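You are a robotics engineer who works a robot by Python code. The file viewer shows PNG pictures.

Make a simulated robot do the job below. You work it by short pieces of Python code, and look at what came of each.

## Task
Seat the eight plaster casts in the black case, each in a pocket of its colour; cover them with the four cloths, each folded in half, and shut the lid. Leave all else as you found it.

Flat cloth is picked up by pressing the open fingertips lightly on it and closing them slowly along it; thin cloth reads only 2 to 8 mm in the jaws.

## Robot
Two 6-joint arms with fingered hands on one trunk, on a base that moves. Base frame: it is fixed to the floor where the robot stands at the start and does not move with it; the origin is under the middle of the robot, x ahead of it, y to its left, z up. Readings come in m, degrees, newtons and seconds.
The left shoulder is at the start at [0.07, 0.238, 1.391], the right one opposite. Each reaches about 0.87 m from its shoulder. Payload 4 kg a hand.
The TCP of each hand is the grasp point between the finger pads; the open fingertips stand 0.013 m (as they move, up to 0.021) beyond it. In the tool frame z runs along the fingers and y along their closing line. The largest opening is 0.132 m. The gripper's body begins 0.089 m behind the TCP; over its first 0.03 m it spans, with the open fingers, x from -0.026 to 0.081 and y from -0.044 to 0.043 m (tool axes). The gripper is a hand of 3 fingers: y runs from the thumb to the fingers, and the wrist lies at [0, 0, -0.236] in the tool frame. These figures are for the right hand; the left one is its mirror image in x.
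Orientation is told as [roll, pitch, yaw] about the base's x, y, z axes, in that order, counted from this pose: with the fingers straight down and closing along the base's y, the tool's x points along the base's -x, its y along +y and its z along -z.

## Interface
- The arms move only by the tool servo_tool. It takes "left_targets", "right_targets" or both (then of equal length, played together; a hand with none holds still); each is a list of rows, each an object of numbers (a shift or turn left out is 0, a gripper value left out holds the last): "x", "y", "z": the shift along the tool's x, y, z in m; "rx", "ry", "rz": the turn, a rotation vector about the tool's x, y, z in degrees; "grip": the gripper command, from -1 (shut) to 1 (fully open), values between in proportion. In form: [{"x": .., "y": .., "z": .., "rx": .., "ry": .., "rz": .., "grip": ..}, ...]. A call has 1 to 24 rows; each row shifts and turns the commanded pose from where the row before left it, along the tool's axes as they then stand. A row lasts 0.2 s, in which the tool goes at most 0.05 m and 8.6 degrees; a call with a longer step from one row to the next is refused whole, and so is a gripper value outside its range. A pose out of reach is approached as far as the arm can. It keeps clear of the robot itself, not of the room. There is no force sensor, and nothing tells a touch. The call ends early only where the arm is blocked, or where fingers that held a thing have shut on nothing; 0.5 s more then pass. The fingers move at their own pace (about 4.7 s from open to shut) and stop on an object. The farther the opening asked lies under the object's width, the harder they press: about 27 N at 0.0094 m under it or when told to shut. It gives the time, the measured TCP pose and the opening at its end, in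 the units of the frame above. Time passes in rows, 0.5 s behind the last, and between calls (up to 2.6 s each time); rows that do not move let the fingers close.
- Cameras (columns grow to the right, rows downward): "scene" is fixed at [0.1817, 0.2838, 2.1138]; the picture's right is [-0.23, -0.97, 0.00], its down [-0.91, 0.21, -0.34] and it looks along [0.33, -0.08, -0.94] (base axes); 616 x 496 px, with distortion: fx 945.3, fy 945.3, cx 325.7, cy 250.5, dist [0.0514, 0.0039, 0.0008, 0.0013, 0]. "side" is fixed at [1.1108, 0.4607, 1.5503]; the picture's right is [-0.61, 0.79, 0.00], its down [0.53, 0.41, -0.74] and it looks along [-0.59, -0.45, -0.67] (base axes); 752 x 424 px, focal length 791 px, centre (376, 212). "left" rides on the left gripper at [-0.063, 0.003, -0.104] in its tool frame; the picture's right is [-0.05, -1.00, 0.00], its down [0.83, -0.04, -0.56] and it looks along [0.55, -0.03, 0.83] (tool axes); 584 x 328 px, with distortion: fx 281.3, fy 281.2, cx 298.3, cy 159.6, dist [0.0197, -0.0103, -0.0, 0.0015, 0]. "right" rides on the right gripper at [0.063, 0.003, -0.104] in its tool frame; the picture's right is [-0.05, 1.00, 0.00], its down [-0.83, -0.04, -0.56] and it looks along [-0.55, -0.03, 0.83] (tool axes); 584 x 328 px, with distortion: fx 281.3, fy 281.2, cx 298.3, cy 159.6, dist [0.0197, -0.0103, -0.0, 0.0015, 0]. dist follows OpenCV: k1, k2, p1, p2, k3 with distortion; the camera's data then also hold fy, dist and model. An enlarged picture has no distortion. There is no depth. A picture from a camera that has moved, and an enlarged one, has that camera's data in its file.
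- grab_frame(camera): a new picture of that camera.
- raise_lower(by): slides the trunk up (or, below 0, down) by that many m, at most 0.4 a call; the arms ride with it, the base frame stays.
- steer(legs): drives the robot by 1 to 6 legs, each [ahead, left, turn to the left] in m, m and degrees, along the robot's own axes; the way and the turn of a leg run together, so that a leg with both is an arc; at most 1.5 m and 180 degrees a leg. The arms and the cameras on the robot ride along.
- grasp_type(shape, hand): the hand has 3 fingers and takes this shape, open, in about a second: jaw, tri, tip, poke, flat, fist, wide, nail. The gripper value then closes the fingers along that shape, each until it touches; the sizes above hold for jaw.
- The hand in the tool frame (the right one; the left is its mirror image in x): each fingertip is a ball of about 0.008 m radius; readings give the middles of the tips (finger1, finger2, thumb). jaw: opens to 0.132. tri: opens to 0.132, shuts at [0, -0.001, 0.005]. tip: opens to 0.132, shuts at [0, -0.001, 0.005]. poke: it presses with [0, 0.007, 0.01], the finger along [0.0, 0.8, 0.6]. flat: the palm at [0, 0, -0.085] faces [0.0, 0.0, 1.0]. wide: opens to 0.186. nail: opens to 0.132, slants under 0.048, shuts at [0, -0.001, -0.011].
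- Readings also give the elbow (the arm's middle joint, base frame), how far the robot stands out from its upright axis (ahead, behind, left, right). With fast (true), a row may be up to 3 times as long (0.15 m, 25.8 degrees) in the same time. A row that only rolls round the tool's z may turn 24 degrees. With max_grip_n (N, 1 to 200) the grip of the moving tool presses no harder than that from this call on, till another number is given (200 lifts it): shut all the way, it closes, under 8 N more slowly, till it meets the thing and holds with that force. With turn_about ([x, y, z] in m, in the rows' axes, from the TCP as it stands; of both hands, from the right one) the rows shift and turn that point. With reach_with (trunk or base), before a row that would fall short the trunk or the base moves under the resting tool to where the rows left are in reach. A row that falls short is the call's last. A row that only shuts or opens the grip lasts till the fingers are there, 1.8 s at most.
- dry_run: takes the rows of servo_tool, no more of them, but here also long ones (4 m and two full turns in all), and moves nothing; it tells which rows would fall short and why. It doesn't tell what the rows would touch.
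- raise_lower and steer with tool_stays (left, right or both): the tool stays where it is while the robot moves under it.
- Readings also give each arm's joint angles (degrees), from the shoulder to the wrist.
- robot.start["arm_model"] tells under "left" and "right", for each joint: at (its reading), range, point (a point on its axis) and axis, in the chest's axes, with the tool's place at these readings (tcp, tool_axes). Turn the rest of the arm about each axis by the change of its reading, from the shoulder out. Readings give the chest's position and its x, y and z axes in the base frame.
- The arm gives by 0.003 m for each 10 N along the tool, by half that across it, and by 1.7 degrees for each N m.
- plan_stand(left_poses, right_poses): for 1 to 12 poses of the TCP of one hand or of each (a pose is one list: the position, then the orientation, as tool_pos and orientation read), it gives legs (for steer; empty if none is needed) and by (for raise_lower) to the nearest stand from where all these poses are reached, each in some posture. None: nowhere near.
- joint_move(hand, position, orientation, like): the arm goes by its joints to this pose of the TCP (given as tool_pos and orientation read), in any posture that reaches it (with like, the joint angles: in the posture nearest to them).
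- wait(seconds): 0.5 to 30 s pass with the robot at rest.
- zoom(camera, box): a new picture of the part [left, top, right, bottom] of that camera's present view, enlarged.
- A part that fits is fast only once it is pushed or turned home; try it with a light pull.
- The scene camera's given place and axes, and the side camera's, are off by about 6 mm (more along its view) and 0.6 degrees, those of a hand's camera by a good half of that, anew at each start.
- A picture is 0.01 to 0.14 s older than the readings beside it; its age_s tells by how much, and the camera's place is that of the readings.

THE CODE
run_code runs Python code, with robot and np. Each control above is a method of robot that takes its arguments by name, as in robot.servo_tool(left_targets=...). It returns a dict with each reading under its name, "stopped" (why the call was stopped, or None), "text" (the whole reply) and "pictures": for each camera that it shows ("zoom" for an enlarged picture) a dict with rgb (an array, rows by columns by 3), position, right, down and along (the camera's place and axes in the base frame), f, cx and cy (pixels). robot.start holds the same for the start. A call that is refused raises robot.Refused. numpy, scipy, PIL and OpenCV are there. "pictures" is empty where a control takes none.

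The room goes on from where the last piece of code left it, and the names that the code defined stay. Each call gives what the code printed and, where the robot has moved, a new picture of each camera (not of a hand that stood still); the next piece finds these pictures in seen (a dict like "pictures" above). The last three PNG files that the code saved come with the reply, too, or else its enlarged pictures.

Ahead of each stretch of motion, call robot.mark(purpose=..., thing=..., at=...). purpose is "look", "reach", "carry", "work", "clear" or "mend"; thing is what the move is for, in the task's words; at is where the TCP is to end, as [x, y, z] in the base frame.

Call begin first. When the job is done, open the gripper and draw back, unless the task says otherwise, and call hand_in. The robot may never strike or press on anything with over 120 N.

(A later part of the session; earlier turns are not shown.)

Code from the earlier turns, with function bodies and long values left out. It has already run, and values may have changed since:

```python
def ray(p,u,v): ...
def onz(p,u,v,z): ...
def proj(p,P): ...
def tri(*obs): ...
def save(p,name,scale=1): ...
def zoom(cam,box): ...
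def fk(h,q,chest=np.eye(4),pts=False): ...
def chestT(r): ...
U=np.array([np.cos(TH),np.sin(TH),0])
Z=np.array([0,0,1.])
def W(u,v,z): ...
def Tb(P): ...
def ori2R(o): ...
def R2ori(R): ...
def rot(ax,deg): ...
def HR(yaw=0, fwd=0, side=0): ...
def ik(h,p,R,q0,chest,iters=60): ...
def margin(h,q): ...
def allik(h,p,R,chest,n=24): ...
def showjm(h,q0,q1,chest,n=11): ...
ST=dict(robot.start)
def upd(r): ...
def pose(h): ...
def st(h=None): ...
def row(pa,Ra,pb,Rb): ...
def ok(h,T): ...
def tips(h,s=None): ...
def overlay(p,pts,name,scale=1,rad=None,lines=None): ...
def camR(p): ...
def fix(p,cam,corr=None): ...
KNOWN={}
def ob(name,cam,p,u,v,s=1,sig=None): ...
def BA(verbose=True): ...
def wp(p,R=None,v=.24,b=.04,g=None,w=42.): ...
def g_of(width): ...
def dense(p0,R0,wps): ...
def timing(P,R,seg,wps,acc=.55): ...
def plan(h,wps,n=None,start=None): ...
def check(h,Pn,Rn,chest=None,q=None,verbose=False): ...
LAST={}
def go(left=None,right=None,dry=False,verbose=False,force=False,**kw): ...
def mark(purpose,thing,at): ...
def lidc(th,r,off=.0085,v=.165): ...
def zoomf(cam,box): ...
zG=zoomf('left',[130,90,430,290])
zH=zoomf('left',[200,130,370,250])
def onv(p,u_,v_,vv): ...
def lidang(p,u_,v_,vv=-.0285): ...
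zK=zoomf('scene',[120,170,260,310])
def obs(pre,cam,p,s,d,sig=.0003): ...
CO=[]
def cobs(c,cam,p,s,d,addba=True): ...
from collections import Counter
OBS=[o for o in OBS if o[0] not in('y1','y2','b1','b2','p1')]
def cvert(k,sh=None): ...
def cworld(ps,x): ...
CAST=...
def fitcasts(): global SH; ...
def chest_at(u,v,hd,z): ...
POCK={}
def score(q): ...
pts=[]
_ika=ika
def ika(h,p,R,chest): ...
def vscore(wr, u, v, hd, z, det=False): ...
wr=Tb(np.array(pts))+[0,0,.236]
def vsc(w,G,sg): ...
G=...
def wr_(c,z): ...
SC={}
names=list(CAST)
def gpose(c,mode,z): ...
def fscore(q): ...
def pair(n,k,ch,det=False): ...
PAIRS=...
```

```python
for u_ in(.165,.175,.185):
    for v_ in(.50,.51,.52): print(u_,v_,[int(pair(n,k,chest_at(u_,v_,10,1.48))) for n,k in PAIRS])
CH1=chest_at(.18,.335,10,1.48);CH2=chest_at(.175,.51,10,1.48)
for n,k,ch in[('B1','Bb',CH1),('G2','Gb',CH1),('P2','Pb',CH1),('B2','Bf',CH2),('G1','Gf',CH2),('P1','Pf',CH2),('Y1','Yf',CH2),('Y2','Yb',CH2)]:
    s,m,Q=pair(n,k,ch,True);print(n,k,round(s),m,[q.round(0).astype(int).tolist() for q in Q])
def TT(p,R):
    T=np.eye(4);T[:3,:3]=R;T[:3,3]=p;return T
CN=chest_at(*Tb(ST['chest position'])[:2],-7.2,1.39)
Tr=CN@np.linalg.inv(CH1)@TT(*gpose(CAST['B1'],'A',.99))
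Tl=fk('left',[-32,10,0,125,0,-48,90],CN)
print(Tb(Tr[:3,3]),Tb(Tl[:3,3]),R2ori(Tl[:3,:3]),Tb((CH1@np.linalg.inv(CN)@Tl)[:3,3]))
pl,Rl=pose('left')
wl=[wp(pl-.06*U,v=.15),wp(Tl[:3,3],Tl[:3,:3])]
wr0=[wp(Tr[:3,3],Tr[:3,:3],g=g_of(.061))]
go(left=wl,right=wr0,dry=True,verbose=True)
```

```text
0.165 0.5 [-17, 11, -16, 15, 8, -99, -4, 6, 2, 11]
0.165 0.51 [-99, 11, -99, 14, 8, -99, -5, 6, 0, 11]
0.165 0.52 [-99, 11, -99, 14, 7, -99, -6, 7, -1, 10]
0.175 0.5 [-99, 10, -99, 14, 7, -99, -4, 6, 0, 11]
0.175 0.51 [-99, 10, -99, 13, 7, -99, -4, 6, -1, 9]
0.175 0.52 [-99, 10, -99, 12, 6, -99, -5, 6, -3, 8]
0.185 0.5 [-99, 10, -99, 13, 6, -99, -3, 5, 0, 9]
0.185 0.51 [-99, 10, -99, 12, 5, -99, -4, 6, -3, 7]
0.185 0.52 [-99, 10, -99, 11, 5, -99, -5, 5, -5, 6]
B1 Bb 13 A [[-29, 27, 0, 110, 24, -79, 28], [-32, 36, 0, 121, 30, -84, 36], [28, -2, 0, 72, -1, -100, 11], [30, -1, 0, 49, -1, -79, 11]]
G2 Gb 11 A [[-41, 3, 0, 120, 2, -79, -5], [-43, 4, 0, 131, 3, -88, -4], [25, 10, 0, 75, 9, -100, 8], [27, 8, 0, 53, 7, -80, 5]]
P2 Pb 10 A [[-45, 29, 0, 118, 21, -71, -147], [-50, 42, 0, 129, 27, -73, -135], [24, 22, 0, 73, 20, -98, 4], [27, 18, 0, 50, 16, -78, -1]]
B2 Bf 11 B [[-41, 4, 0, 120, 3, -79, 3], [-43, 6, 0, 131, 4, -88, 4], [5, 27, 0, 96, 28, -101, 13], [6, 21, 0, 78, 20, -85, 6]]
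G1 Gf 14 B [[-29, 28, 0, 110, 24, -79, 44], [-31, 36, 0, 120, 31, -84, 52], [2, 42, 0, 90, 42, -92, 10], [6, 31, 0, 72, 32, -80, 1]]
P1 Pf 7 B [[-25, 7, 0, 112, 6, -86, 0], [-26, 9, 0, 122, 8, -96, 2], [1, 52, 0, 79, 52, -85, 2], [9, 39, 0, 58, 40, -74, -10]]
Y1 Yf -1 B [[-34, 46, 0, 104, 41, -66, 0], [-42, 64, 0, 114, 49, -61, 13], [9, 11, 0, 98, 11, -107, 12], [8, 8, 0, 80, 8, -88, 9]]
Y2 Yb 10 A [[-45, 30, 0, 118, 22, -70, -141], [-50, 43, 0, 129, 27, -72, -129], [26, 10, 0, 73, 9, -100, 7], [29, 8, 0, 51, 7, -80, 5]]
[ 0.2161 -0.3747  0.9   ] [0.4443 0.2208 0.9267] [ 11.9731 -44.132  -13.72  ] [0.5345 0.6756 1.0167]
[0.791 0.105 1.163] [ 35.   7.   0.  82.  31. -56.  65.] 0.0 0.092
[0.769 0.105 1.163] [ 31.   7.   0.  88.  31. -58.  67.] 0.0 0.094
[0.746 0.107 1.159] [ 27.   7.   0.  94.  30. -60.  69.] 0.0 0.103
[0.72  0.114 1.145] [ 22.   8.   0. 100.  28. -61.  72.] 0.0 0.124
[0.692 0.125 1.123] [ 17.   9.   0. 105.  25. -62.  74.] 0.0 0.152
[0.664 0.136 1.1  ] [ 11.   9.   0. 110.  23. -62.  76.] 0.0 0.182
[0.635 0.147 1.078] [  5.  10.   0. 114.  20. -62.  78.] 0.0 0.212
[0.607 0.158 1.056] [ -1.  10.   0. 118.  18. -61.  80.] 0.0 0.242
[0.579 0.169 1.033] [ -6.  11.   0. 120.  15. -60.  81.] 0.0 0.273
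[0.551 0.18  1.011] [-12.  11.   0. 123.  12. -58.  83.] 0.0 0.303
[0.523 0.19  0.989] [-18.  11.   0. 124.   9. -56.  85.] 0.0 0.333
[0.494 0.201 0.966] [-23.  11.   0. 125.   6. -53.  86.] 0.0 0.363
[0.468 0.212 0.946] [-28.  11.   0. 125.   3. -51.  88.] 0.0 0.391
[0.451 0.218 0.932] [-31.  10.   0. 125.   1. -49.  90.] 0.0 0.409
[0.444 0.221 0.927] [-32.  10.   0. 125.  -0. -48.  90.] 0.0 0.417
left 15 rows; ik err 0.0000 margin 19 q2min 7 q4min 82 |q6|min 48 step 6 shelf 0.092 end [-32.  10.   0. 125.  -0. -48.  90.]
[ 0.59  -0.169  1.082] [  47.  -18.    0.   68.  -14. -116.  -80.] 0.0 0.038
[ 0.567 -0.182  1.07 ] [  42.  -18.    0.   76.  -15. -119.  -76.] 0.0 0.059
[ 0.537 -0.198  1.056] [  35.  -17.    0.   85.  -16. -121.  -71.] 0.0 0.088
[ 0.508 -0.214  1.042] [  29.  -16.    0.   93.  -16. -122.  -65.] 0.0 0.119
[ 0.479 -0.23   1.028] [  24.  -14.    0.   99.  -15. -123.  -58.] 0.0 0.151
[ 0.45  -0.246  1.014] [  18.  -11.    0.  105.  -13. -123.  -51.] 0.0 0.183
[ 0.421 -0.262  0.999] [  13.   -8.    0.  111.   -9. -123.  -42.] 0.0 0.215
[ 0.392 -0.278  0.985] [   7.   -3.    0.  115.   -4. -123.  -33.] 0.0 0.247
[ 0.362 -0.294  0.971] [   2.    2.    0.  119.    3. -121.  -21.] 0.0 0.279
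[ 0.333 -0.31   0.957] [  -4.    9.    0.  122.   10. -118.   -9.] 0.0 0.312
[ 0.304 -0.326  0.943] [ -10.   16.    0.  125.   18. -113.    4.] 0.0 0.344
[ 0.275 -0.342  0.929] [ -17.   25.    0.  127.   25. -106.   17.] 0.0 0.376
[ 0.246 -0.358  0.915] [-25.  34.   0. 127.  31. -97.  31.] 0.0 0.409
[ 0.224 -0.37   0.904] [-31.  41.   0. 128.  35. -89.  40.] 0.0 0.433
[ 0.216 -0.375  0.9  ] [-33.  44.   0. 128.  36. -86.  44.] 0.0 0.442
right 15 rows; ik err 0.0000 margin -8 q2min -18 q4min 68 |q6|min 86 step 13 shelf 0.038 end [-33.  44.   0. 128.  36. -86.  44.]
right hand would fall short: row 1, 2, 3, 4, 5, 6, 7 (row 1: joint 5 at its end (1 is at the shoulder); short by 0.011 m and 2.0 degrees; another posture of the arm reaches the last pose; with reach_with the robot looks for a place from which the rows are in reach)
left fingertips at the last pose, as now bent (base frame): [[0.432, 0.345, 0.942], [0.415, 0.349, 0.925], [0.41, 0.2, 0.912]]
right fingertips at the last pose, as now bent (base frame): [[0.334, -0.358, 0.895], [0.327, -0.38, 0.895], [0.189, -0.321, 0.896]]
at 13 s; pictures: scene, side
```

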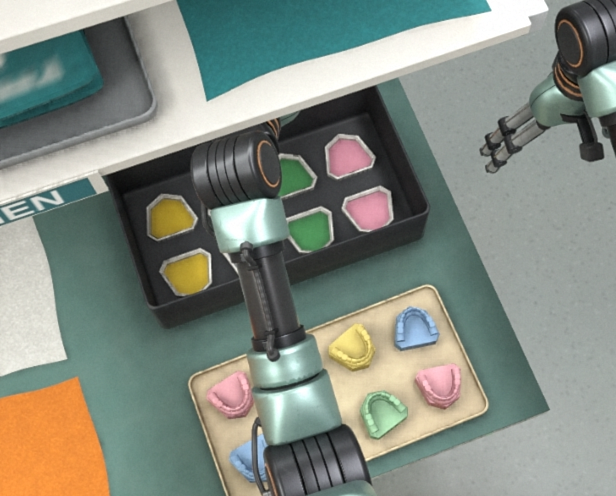

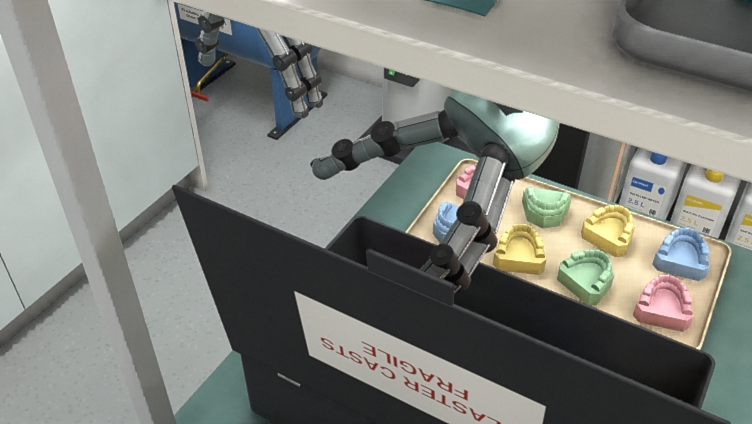

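```python
Tl=fk('left',[-20,10,0,130,0,-52,90],CN)
print(Tb(Tl[:3,3]),R2ori(Tl[:3,:3]),Tb((CH1@np.linalg.inv(CN)@Tl)[:3,3]))
pr,Rr=pose('right')
wl=[wp(pl-.06*U,v=.15),wp(Tl[:3,3],Tl[:3,:3])]
wr0=[wp(W(.53,-.22,.975),HR(-30,6),g=g_of(.061),b=.06),wp(Tr[:3,3],Tr[:3,:3])]
go(left=wl,right=wr0,dry=True)
```

```text
[0.5282 0.2052 1.0381] [ 17.4382 -56.6512 -18.1327] [0.6194 0.6856 1.1281]
left 15 rows; ik err 0.0000 margin 14 q2min 7 q4min 80 |q6|min 52 step 5 shelf 0.092 end [-20.  10.   0. 130.  -0. -52.  90.]
right 15 rows; ik err 0.0000 margin 0 q2min -18 q4min 68 |q6|min 86 step 14 shelf 0.046 end [-33.  44.   0. 128.  36. -86.  44.]
right hand would fall short: row 1, 2, 3, 4, 5, 6, 7, 8, 9, 11 (row 1: the arm would meet the robot's body; short by 0.013 m and 2.0 degrees; another posture of the arm reaches the last pose; with reach_with the robot looks for a place from which the rows are in reach)
left fingertips at the last pose, as now bent (base frame): [[0.513, 0.34, 1.058], [0.501, 0.344, 1.038], [0.498, 0.195, 1.023]]
right fingertips at the last pose, as now bent (base frame): [[0.334, -0.357, 0.895], [0.327, -0.38, 0.895], [0.189, -0.321, 0.896]]
at 13 s; pictures: scene, side
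```

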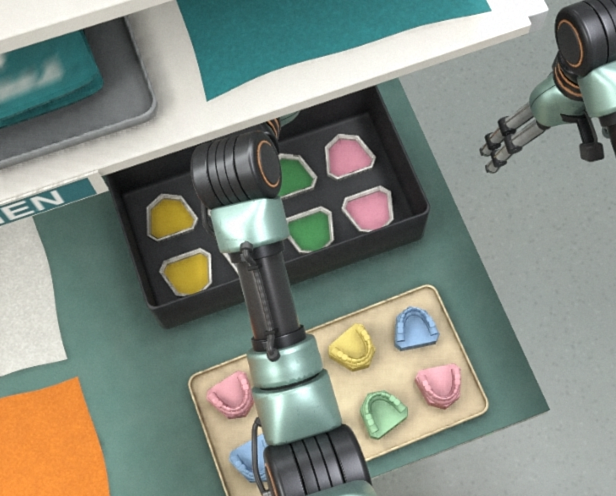

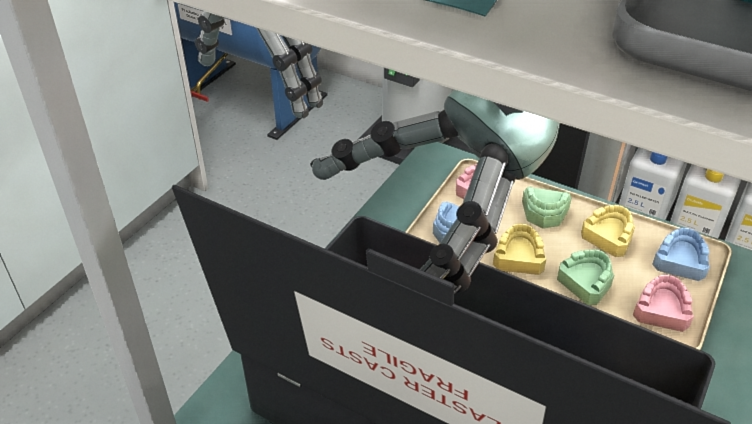

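```python
def jwps(h,p,R,n=4,g=None,qlike=None,start=None,**kw):
    ch=chestT(ST);p0,R0=start or pose(h)
    qa,_=ik(h,p0,R0,ST[h+'_joint angles'] if start is None else ika(h,p0,R0,ch),ch);qb,e=ik(h,p,R,ika(h,p,R,ch) if qlike is None else qlike,ch)
    out=[]
    for t in np.linspace(0,1,n+1)[1:]:
        T=fk(h,qa+(qb-qa)*t,ch);out.append(wp(T[:3,3],T[:3,:3],b=.2,g=g,**kw));g=None
    out[-1]['p']=np.array(p);out[-1]['R']=R
    return out
wr0=jwps('right',Tr[:3,3],Tr[:3,:3],g=g_of(.061))
print([Tb(w['p']).round(3) for w in wr0])
go(left=wl,right=wr0,dry=True)
```

```text
[array([ 0.534, -0.282,  0.964]), array([ 0.43 , -0.373,  0.898]), array([ 0.322, -0.408,  0.885]), array([ 0.216, -0.375,  0.9  ])]
left 16 rows; ik err 0.0000 margin 14 q2min 7 q4min 80 |q6|min 52 step 5 shelf 0.092 end [-20.  10.   0. 130.  -0. -52.  90.]
right 16 rows; ik err 0.0000 margin 0 q2min -18 q4min 66 |q6|min 86 step 13 shelf 0.041 end [-33.  44.   0. 128.  36. -86.  44.]
every row is in reach
left fingertips at the last pose, as now bent (base frame): [[0.513, 0.34, 1.058], [0.5, 0.344, 1.038], [0.498, 0.195, 1.023]]
right fingertips at the last pose, as now bent (base frame): [[0.334, -0.357, 0.895], [0.326, -0.38, 0.895], [0.189, -0.321, 0.896]]
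at 13 s; pictures: scene, side
```

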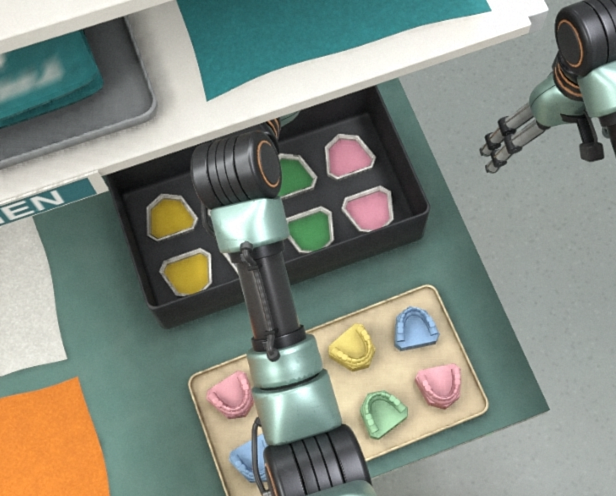

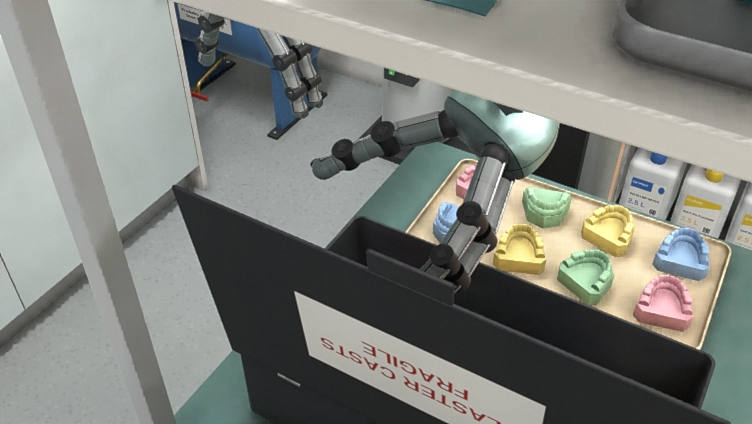

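```python
mark('clear','the open lid',Tl[:3,3])
go(left=wl,right=wr0)
P4=dict(LAST)
def drive(u_,v_,hd,**kw):
    x,y,h0=ST['robot x, y, heading'];d=rot(Z,-h0)@(W(u_,v_,0)-[x,y,0]);t=np.radians(hd+7.2-h0)
    M=np.eye(2) if abs(t)<1e-4 else np.array([[np.sin(t),np.cos(t)-1],[1-np.cos(t),np.sin(t)]])/t
    a=np.linalg.solve(M,d[:2]);leg=[round(float(a[0]),4),round(float(a[1]),4),round(float(np.degrees(t)),2)]
    r=upd(robot.steer(legs=[leg],**kw));x,y,h0=ST['robot x, y, heading'];print('leg',leg,'now',Tb([x,y,0])[:2].round(4),round(h0-7.2,1),'t',ST['t'])
    LAST.clear();LAST.update({c:fix(p,c) for c,p in r['pictures'].items()});return r
mark('reach','a blue plaster cast',gpose(CAST['B1'],'A',.893)[0])
upd(robot.raise_lower(by=.09));st()
print(ST['right_fingertips'])
```

```text
left 16 rows; ik err 0.0000 margin 14 q2min 7 q4min 80 |q6|min 52 step 5 shelf 0.092 end [-20.  10.   0. 130.  -0. -52.  90.]
right 16 rows; ik err 0.0000 margin 0 q2min -18 q4min 66 |q6|min 86 step 13 shelf 0.041 end [-33.  44.   0. 128.  36. -86.  44.]
left at [0.5287 0.2046 1.0377] err mm [ 0.5 -0.5 -0.4] w 0.1317 t 17.3
right at [ 0.2152 -0.3752  0.8995] err mm [-0.9 -0.6 -0.5] w 0.0611 t 17.3
left T [0.5285 0.2043 1.1273] ori [17.6, -57.0, -17.9] w 0.1317 q [-19.9, 9.0, 0.0, 129.9, -0.8, -51.6, 89.6]
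right T [ 0.2148 -0.3749  0.9894] ori [0.1, 0.3, -108.5] w 0.0611 q [-33.8, 45.4, 0.0, 127.7, 36.6, -84.8, 44.5]
t 19.0 base [0.0029, 0.0003, 0.0] chest [0.001, -0.0008, 1.4801]
[[0.0113, 0.0382, 0.0056], [-0.0117, 0.0389, 0.0057], [0.0003, -0.0398, 0.0039]]
at 19 s; pictures: scene, right, left, side
```

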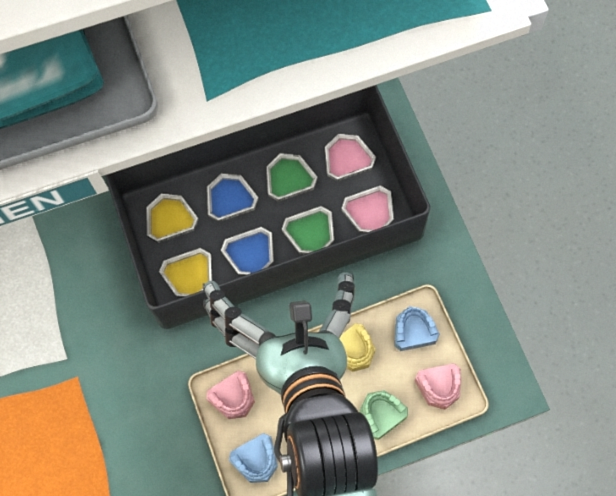

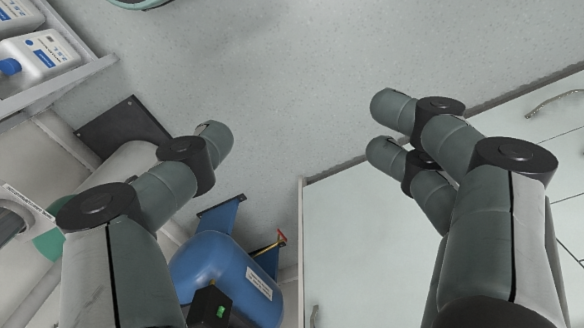

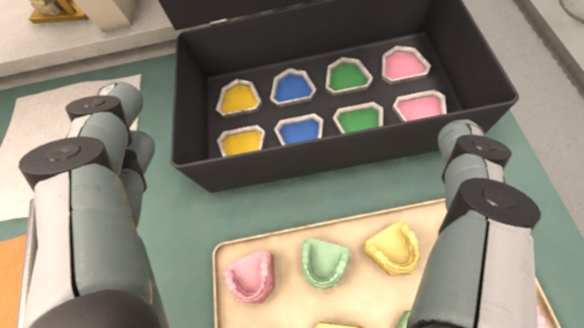

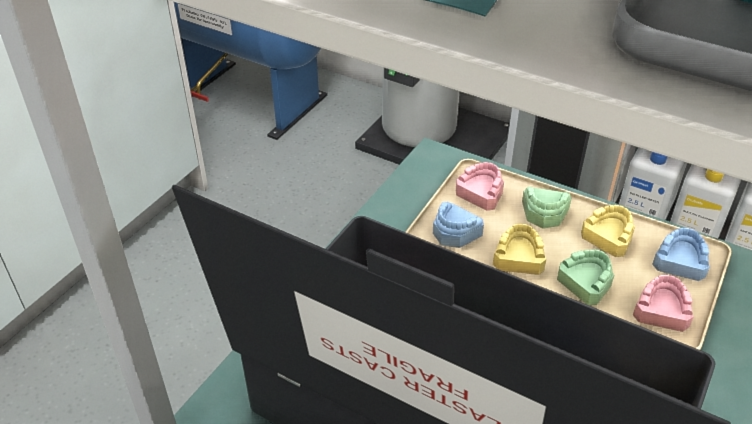

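```python
P5={c:fix(p,c) for c,p in seen.items()}; ST5=dict(ST)
zP=zoomf('scene',[185,360,305,495]); zQ=zoomf('scene',[195,140,345,285]); zR=zoomf('left',[200,215,440,328]); zS=zoomf('left',[200,35,460,170])
def intool(p,h,s,u_,v_,xx):
    o_,d=ray(p,u_,v_);R=ori2R(s[h+'_orientation']);o_=R.T@(o_-s[h+'_tool_pos']);d=R.T@d;return o_+d*(xx-o_[0])/d[0]
for nm,uv,xx in[('tip',(388,105),.0113),('tip2',(383,153),-.0117),('thumb',(215,137),0),('k2',(440,103),.021),('k1',(517,152),.023),('tk2',(181,145),.009),('tk1',(94,204),.011)]:
    print(nm,intool(P5['right'],'right',ST,*uv,xx))
for nm,uv,xx in[('tip',(120,102),-.012),('k2',(93,104),-.021),('k1',(61,153),-.023),('tk2',(484,145),-.009),('tk1',(500,200),-.011)]:
    print('open',nm,intool(P5['left'],'left',ST,*uv,xx))
save(zP,'a.png',2);save(zQ,'b.png',2);save(zR,'c.png',2)
```

```text
tip [0.0113 0.0413 0.0159]
tip2 [-0.0117  0.0407  0.0119]
thumb [ 0.     -0.0395  0.0145]
k2 [ 0.021   0.0526 -0.007 ]
k1 [ 0.023   0.0557 -0.0438]
tk2 [ 0.009  -0.0455 -0.0076]
tk1 [ 0.011  -0.0577 -0.043 ]
open tip [-0.012   0.0744  0.0026]
open k2 [-0.021   0.0689 -0.0202]
open k1 [-0.023   0.0562 -0.0531]
open tk2 [-0.009  -0.0729 -0.0165]
open tk1 [-0.011  -0.0578 -0.0506]
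at 19 s; pictures: a.png, b.png, c.png
```

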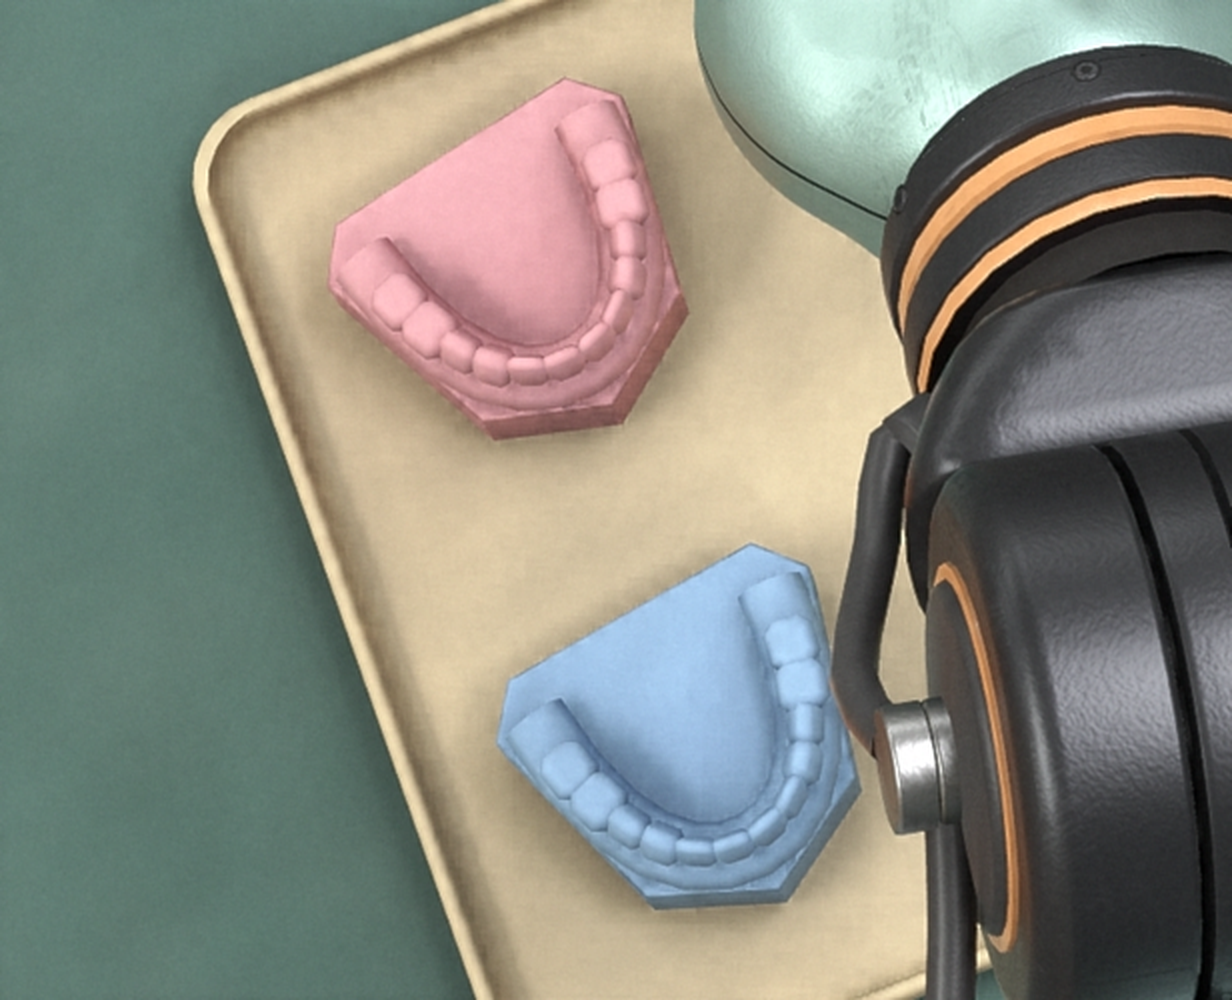

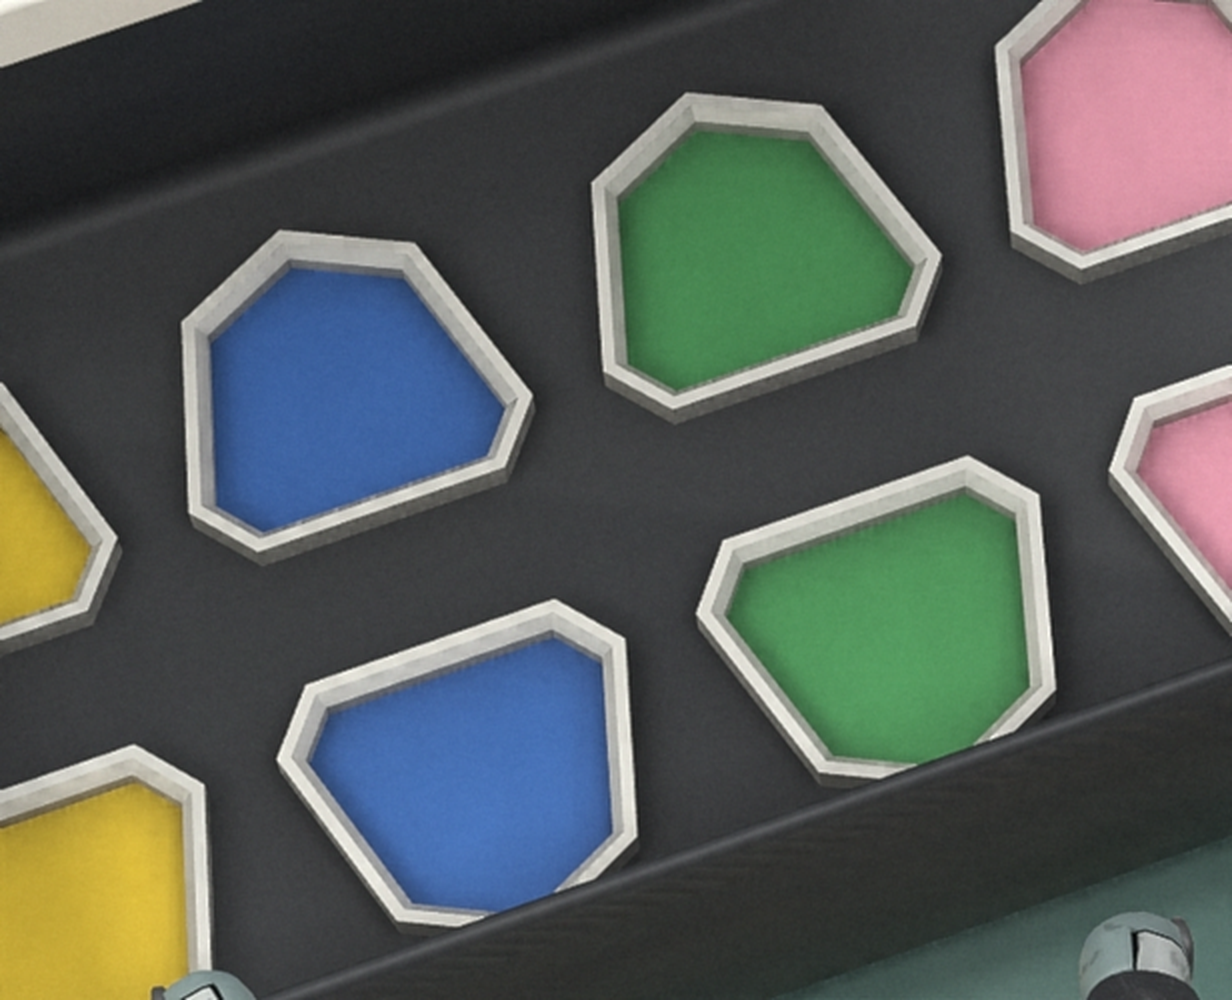

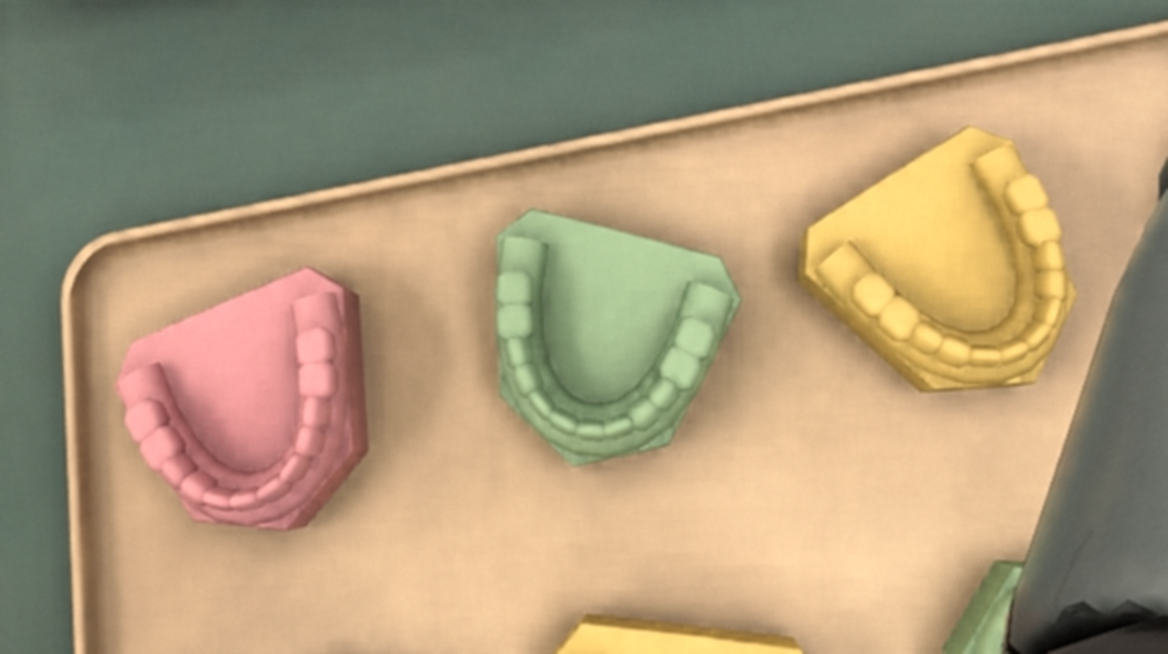

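```python
n0=len(CO)
cobs('P1','scene',zP,2,dict(Bpt=(566,78),Hpt=(622,95),Spb=(689,311),Tpt=(613,405),Tpb=(623,424),Smt=(483,420),Smb=(495,440),Hmt=(329,282),Bmt=(336,227)))
cobs('B2','scene',zP,2,dict(Bpt=(751,543),Hpt=(806,565),Spb=(861,789),Tpt=(780,888),Tpb=(788,904),Smt=(644,895),Smb=(655,910),Hmt=(498,741),Bmt=(508,682)))
cobs('G1','left',zR,2,dict(Bmt=(532,208),Hmt=(499,236),Bpt=(720,258),Hpt=(739,299),Tpt=(574,465),Spt=(669,446)))
cobs('Y1','left',zR,2,dict(Bpt=(970,126),Hpt=(1012,143),Bmt=(806,228),Spt=(1076,294)))
cobs('P1','left',zR,2,dict(Bpt=(307,267),Bmt=(131,345),Hmt=(117,384),Spb=(368,449)))
cnt=Counter((c,k) for c,k,*_ in CO)
OBS=[o for o in OBS if not o[0].startswith('c')]
def recast():
    global OBS
    cnt=Counter((c,k) for c,k,*_ in CO);OBS=[o for o in OBS if not o[0].startswith('c')]
    for c,k,cam,p,a,b in CO:
        if cnt[c,k]>1: ob('c'+c+k,cam,p,a,b,1,.0003)
recast()
obs('bb','scene',zQ,2,dict(T=(279,231),SR=(415,243),HR=(534,396),BR=(507,467),BL=(259,551),HL=(189,512),SL=(181,323)))
obs('bf','scene',zQ,2,dict(BR=(556,599),HR=(625,637),SR=(637,838),SL=(396,921),HL=(278,759),BL=(303,688)))
obs('gb','scene',zQ,2,dict(HL=(603,373),SL=(591,182),BL=(673,408)))
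obs('bb','left',zG,2,dict(SR=(226,213)),.0005);obs('gb','left',zH,2,dict(BL=(201,262)))
obs('gf','scene',zQ,2,dict(HL=(696,613),BL=(722,542)));obs('gf','left',zH,2,dict(HL=(217,452),BL=(242,379)))
cnt=Counter(o[0] for o in OBS);OBS=[o for o in OBS if cnt[o[0]]>1 or o[0] in KNOWN]
X=BA();fitcasts()
save(zS,'a.png',2)
drive(.18,.335,10);st()
```

```text
[('l1_0', 'scene', np.float64(1.3)), ('l1_2', 'scene', np.float64(1.1)), ('l1_0', 'side', np.float64(1.4)), ('l1_1', 'side', np.float64(1.3)), ('r0_1', 'side', np.float64(1.3))]
scene [ 2.1 -2.2  0.9] [-0.25 -0.49  0.53]
side [-3.7 -0.5  0.3] [-0.23  0.12  0.04]
left [ 2.4  3.2 -4.6] [-0.51 -0.39  0.19]
right [ 0.  0. -0.] [0. 0. 0.]
shape [0.0238 0.0082 0.0303 0.0437 0.0203 0.0538 0.8665 0.8855] rms 0.41 [('P2', 'Tpt', 'scene', np.float64(1.1)), ('G2', 'Hpb', 'scene', np.float64(1.0)), ('Y1', 'Bpb', 'side', np.float64(1.0)), ('Y1', 'Hmb', 'side', np.float64(1.0)), ('G1', 'Smt', 'side', np.float64(1.2)), ('Y1', 'Spt', 'left', np.float64(1.3))]
B1 [ 0.4689  0.0433 -8.7582] centre [0.4966 0.039 ]
Y1 [   0.5173    0.1346 -158.7874] centre [0.4912 0.1245]
G1 [  0.5153   0.2004 155.9332] centre [0.4897 0.2118]
P1 [   0.5151    0.303  -166.9906] centre [0.4879 0.2967]
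P2 [  0.4325   0.0336 171.0713] centre [0.4049 0.038 ]
G2 [ 0.3805  0.1162 16.5792] centre [0.4073 0.1242]
Y2 [  0.4285   0.2032 165.5806] centre [0.4013 0.2101]
B2 [   0.4276    0.2998 -170.8754] centre [0.4    0.2953]
leg [0.1859, 0.3319, 17.2] now [0.1791 0.3356] 10.0 t 21.2
left T [0.6222 0.6898 1.1258] ori [17.1, -57.0, -0.2] w 0.1317 q [-20.2, 9.3, 0.0, 130.2, -0.7, -51.5, 89.9]
right T [0.496  0.0426 0.9907] ori [0.1, 0.0, -91.2] w 0.0611 q [-34.0, 45.6, 0.0, 127.9, 36.6, -84.7, 44.7]
t 21.2 base [0.1356, 0.3554, 17.2] chest [0.138, 0.358, 1.4801]
at 21 s; pictures: scene, right, left, side, a.png
```

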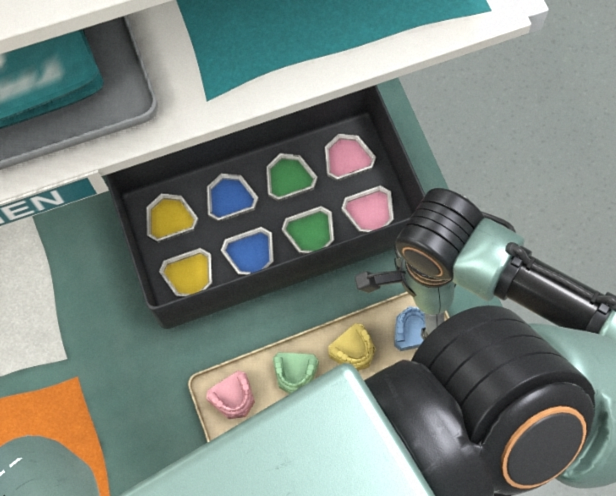

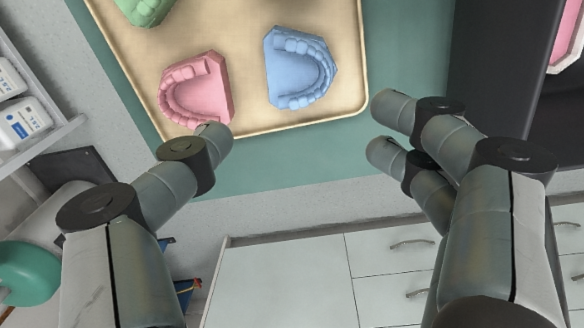

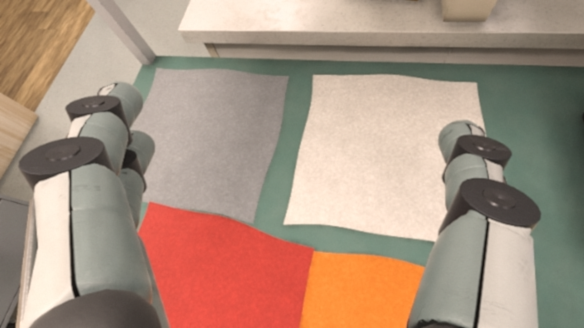

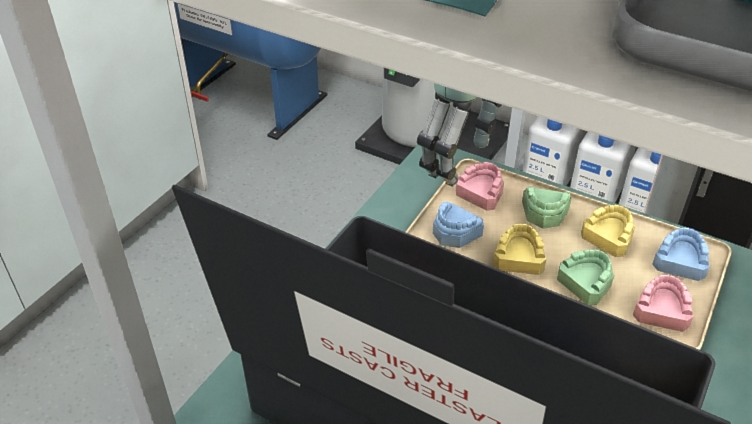

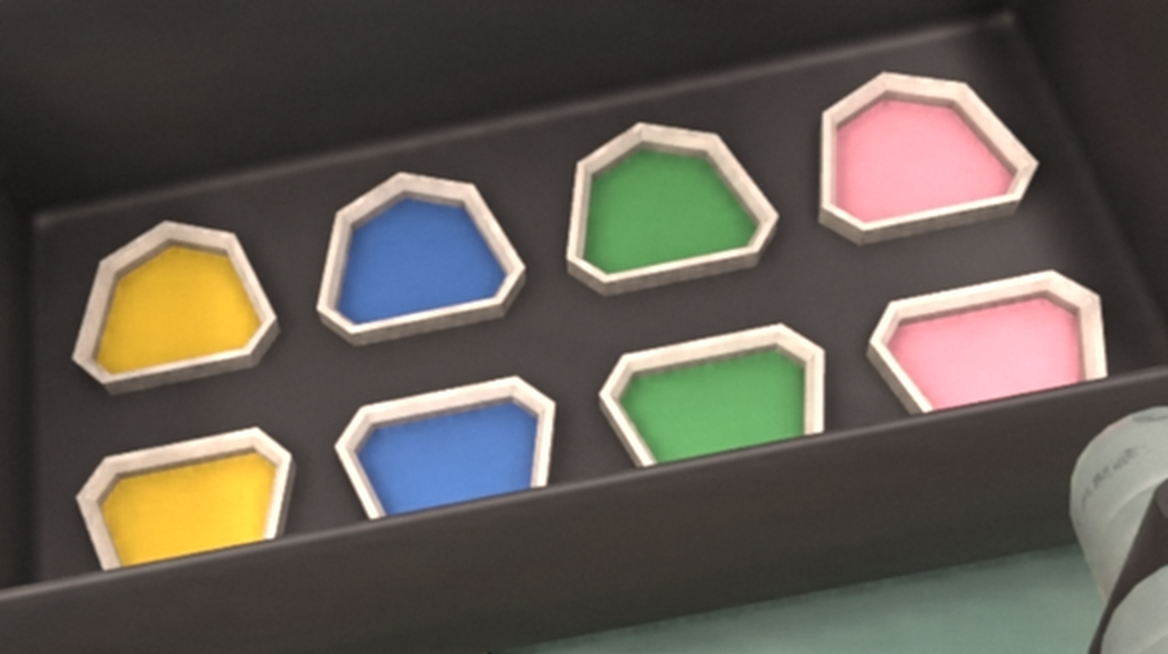

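```python
P6={c:fix(p,c) for c,p in seen.items()}; ST6=dict(ST)
obs('yb','left',zS,2,dict(T=(165,221),SR=(235,234),HR=(277,317),BR=(246,354),BL=(105,382),HL=(73,358),SL=(101,260)),.0005)
obs('yb','scene',zK,2,dict(T=(412,169),SR=(552,183),HR=(670,344),BR=(641,418),BL=(383,506),HL=(309,466),SL=(306,266)))
obs('yf','left',zS,2,dict(BR=(257,428),HR=(293,457),BL=(106,457),HL=(77,498)),.0005)
obs('yf','scene',zK,2,dict(BR=(689,558),HR=(763,600),HL=(395,725),BL=(427,648)))
obs('bb','left',zS,2,dict(T=(400,172),SR=(474,184),HR=(525,266),BR=(501,303),BL=(352,333),HL=(318,308),SL=(333,212)),.0005)
obs('bb','scene',zQ,2,dict(T=(279,231),BL=(259,551),HL=(189,512),SL=(181,323)))
obs('pb','left',zS,2,dict(T=(886,72),SR=(965,83),HR=(1039,164),BR=(1020,201),BL=(860,231),HL=(819,207),SL=(822,111)),.0005)
obs('pf','left',zS,2,dict(BR=(1052,270),HR=(1099,298),BL=(889,303),HL=(869,342)),.0005)
zT=zoomf('right',[140,10,360,134]); zU=zoomf('side',[405,85,530,200]); zV=zoomf('right',[350,70,584,215]);zW=zoomf('right',[30,100,260,240])
save(zT,'a.png',2);overlay(zU,tips('right'),'b.png',2,.008);save(np.vstack([zV['rgb'],zW['rgb']]),'c.png',2)
```

```text
at 21 s; pictures: a.png, b.png, c.png
```

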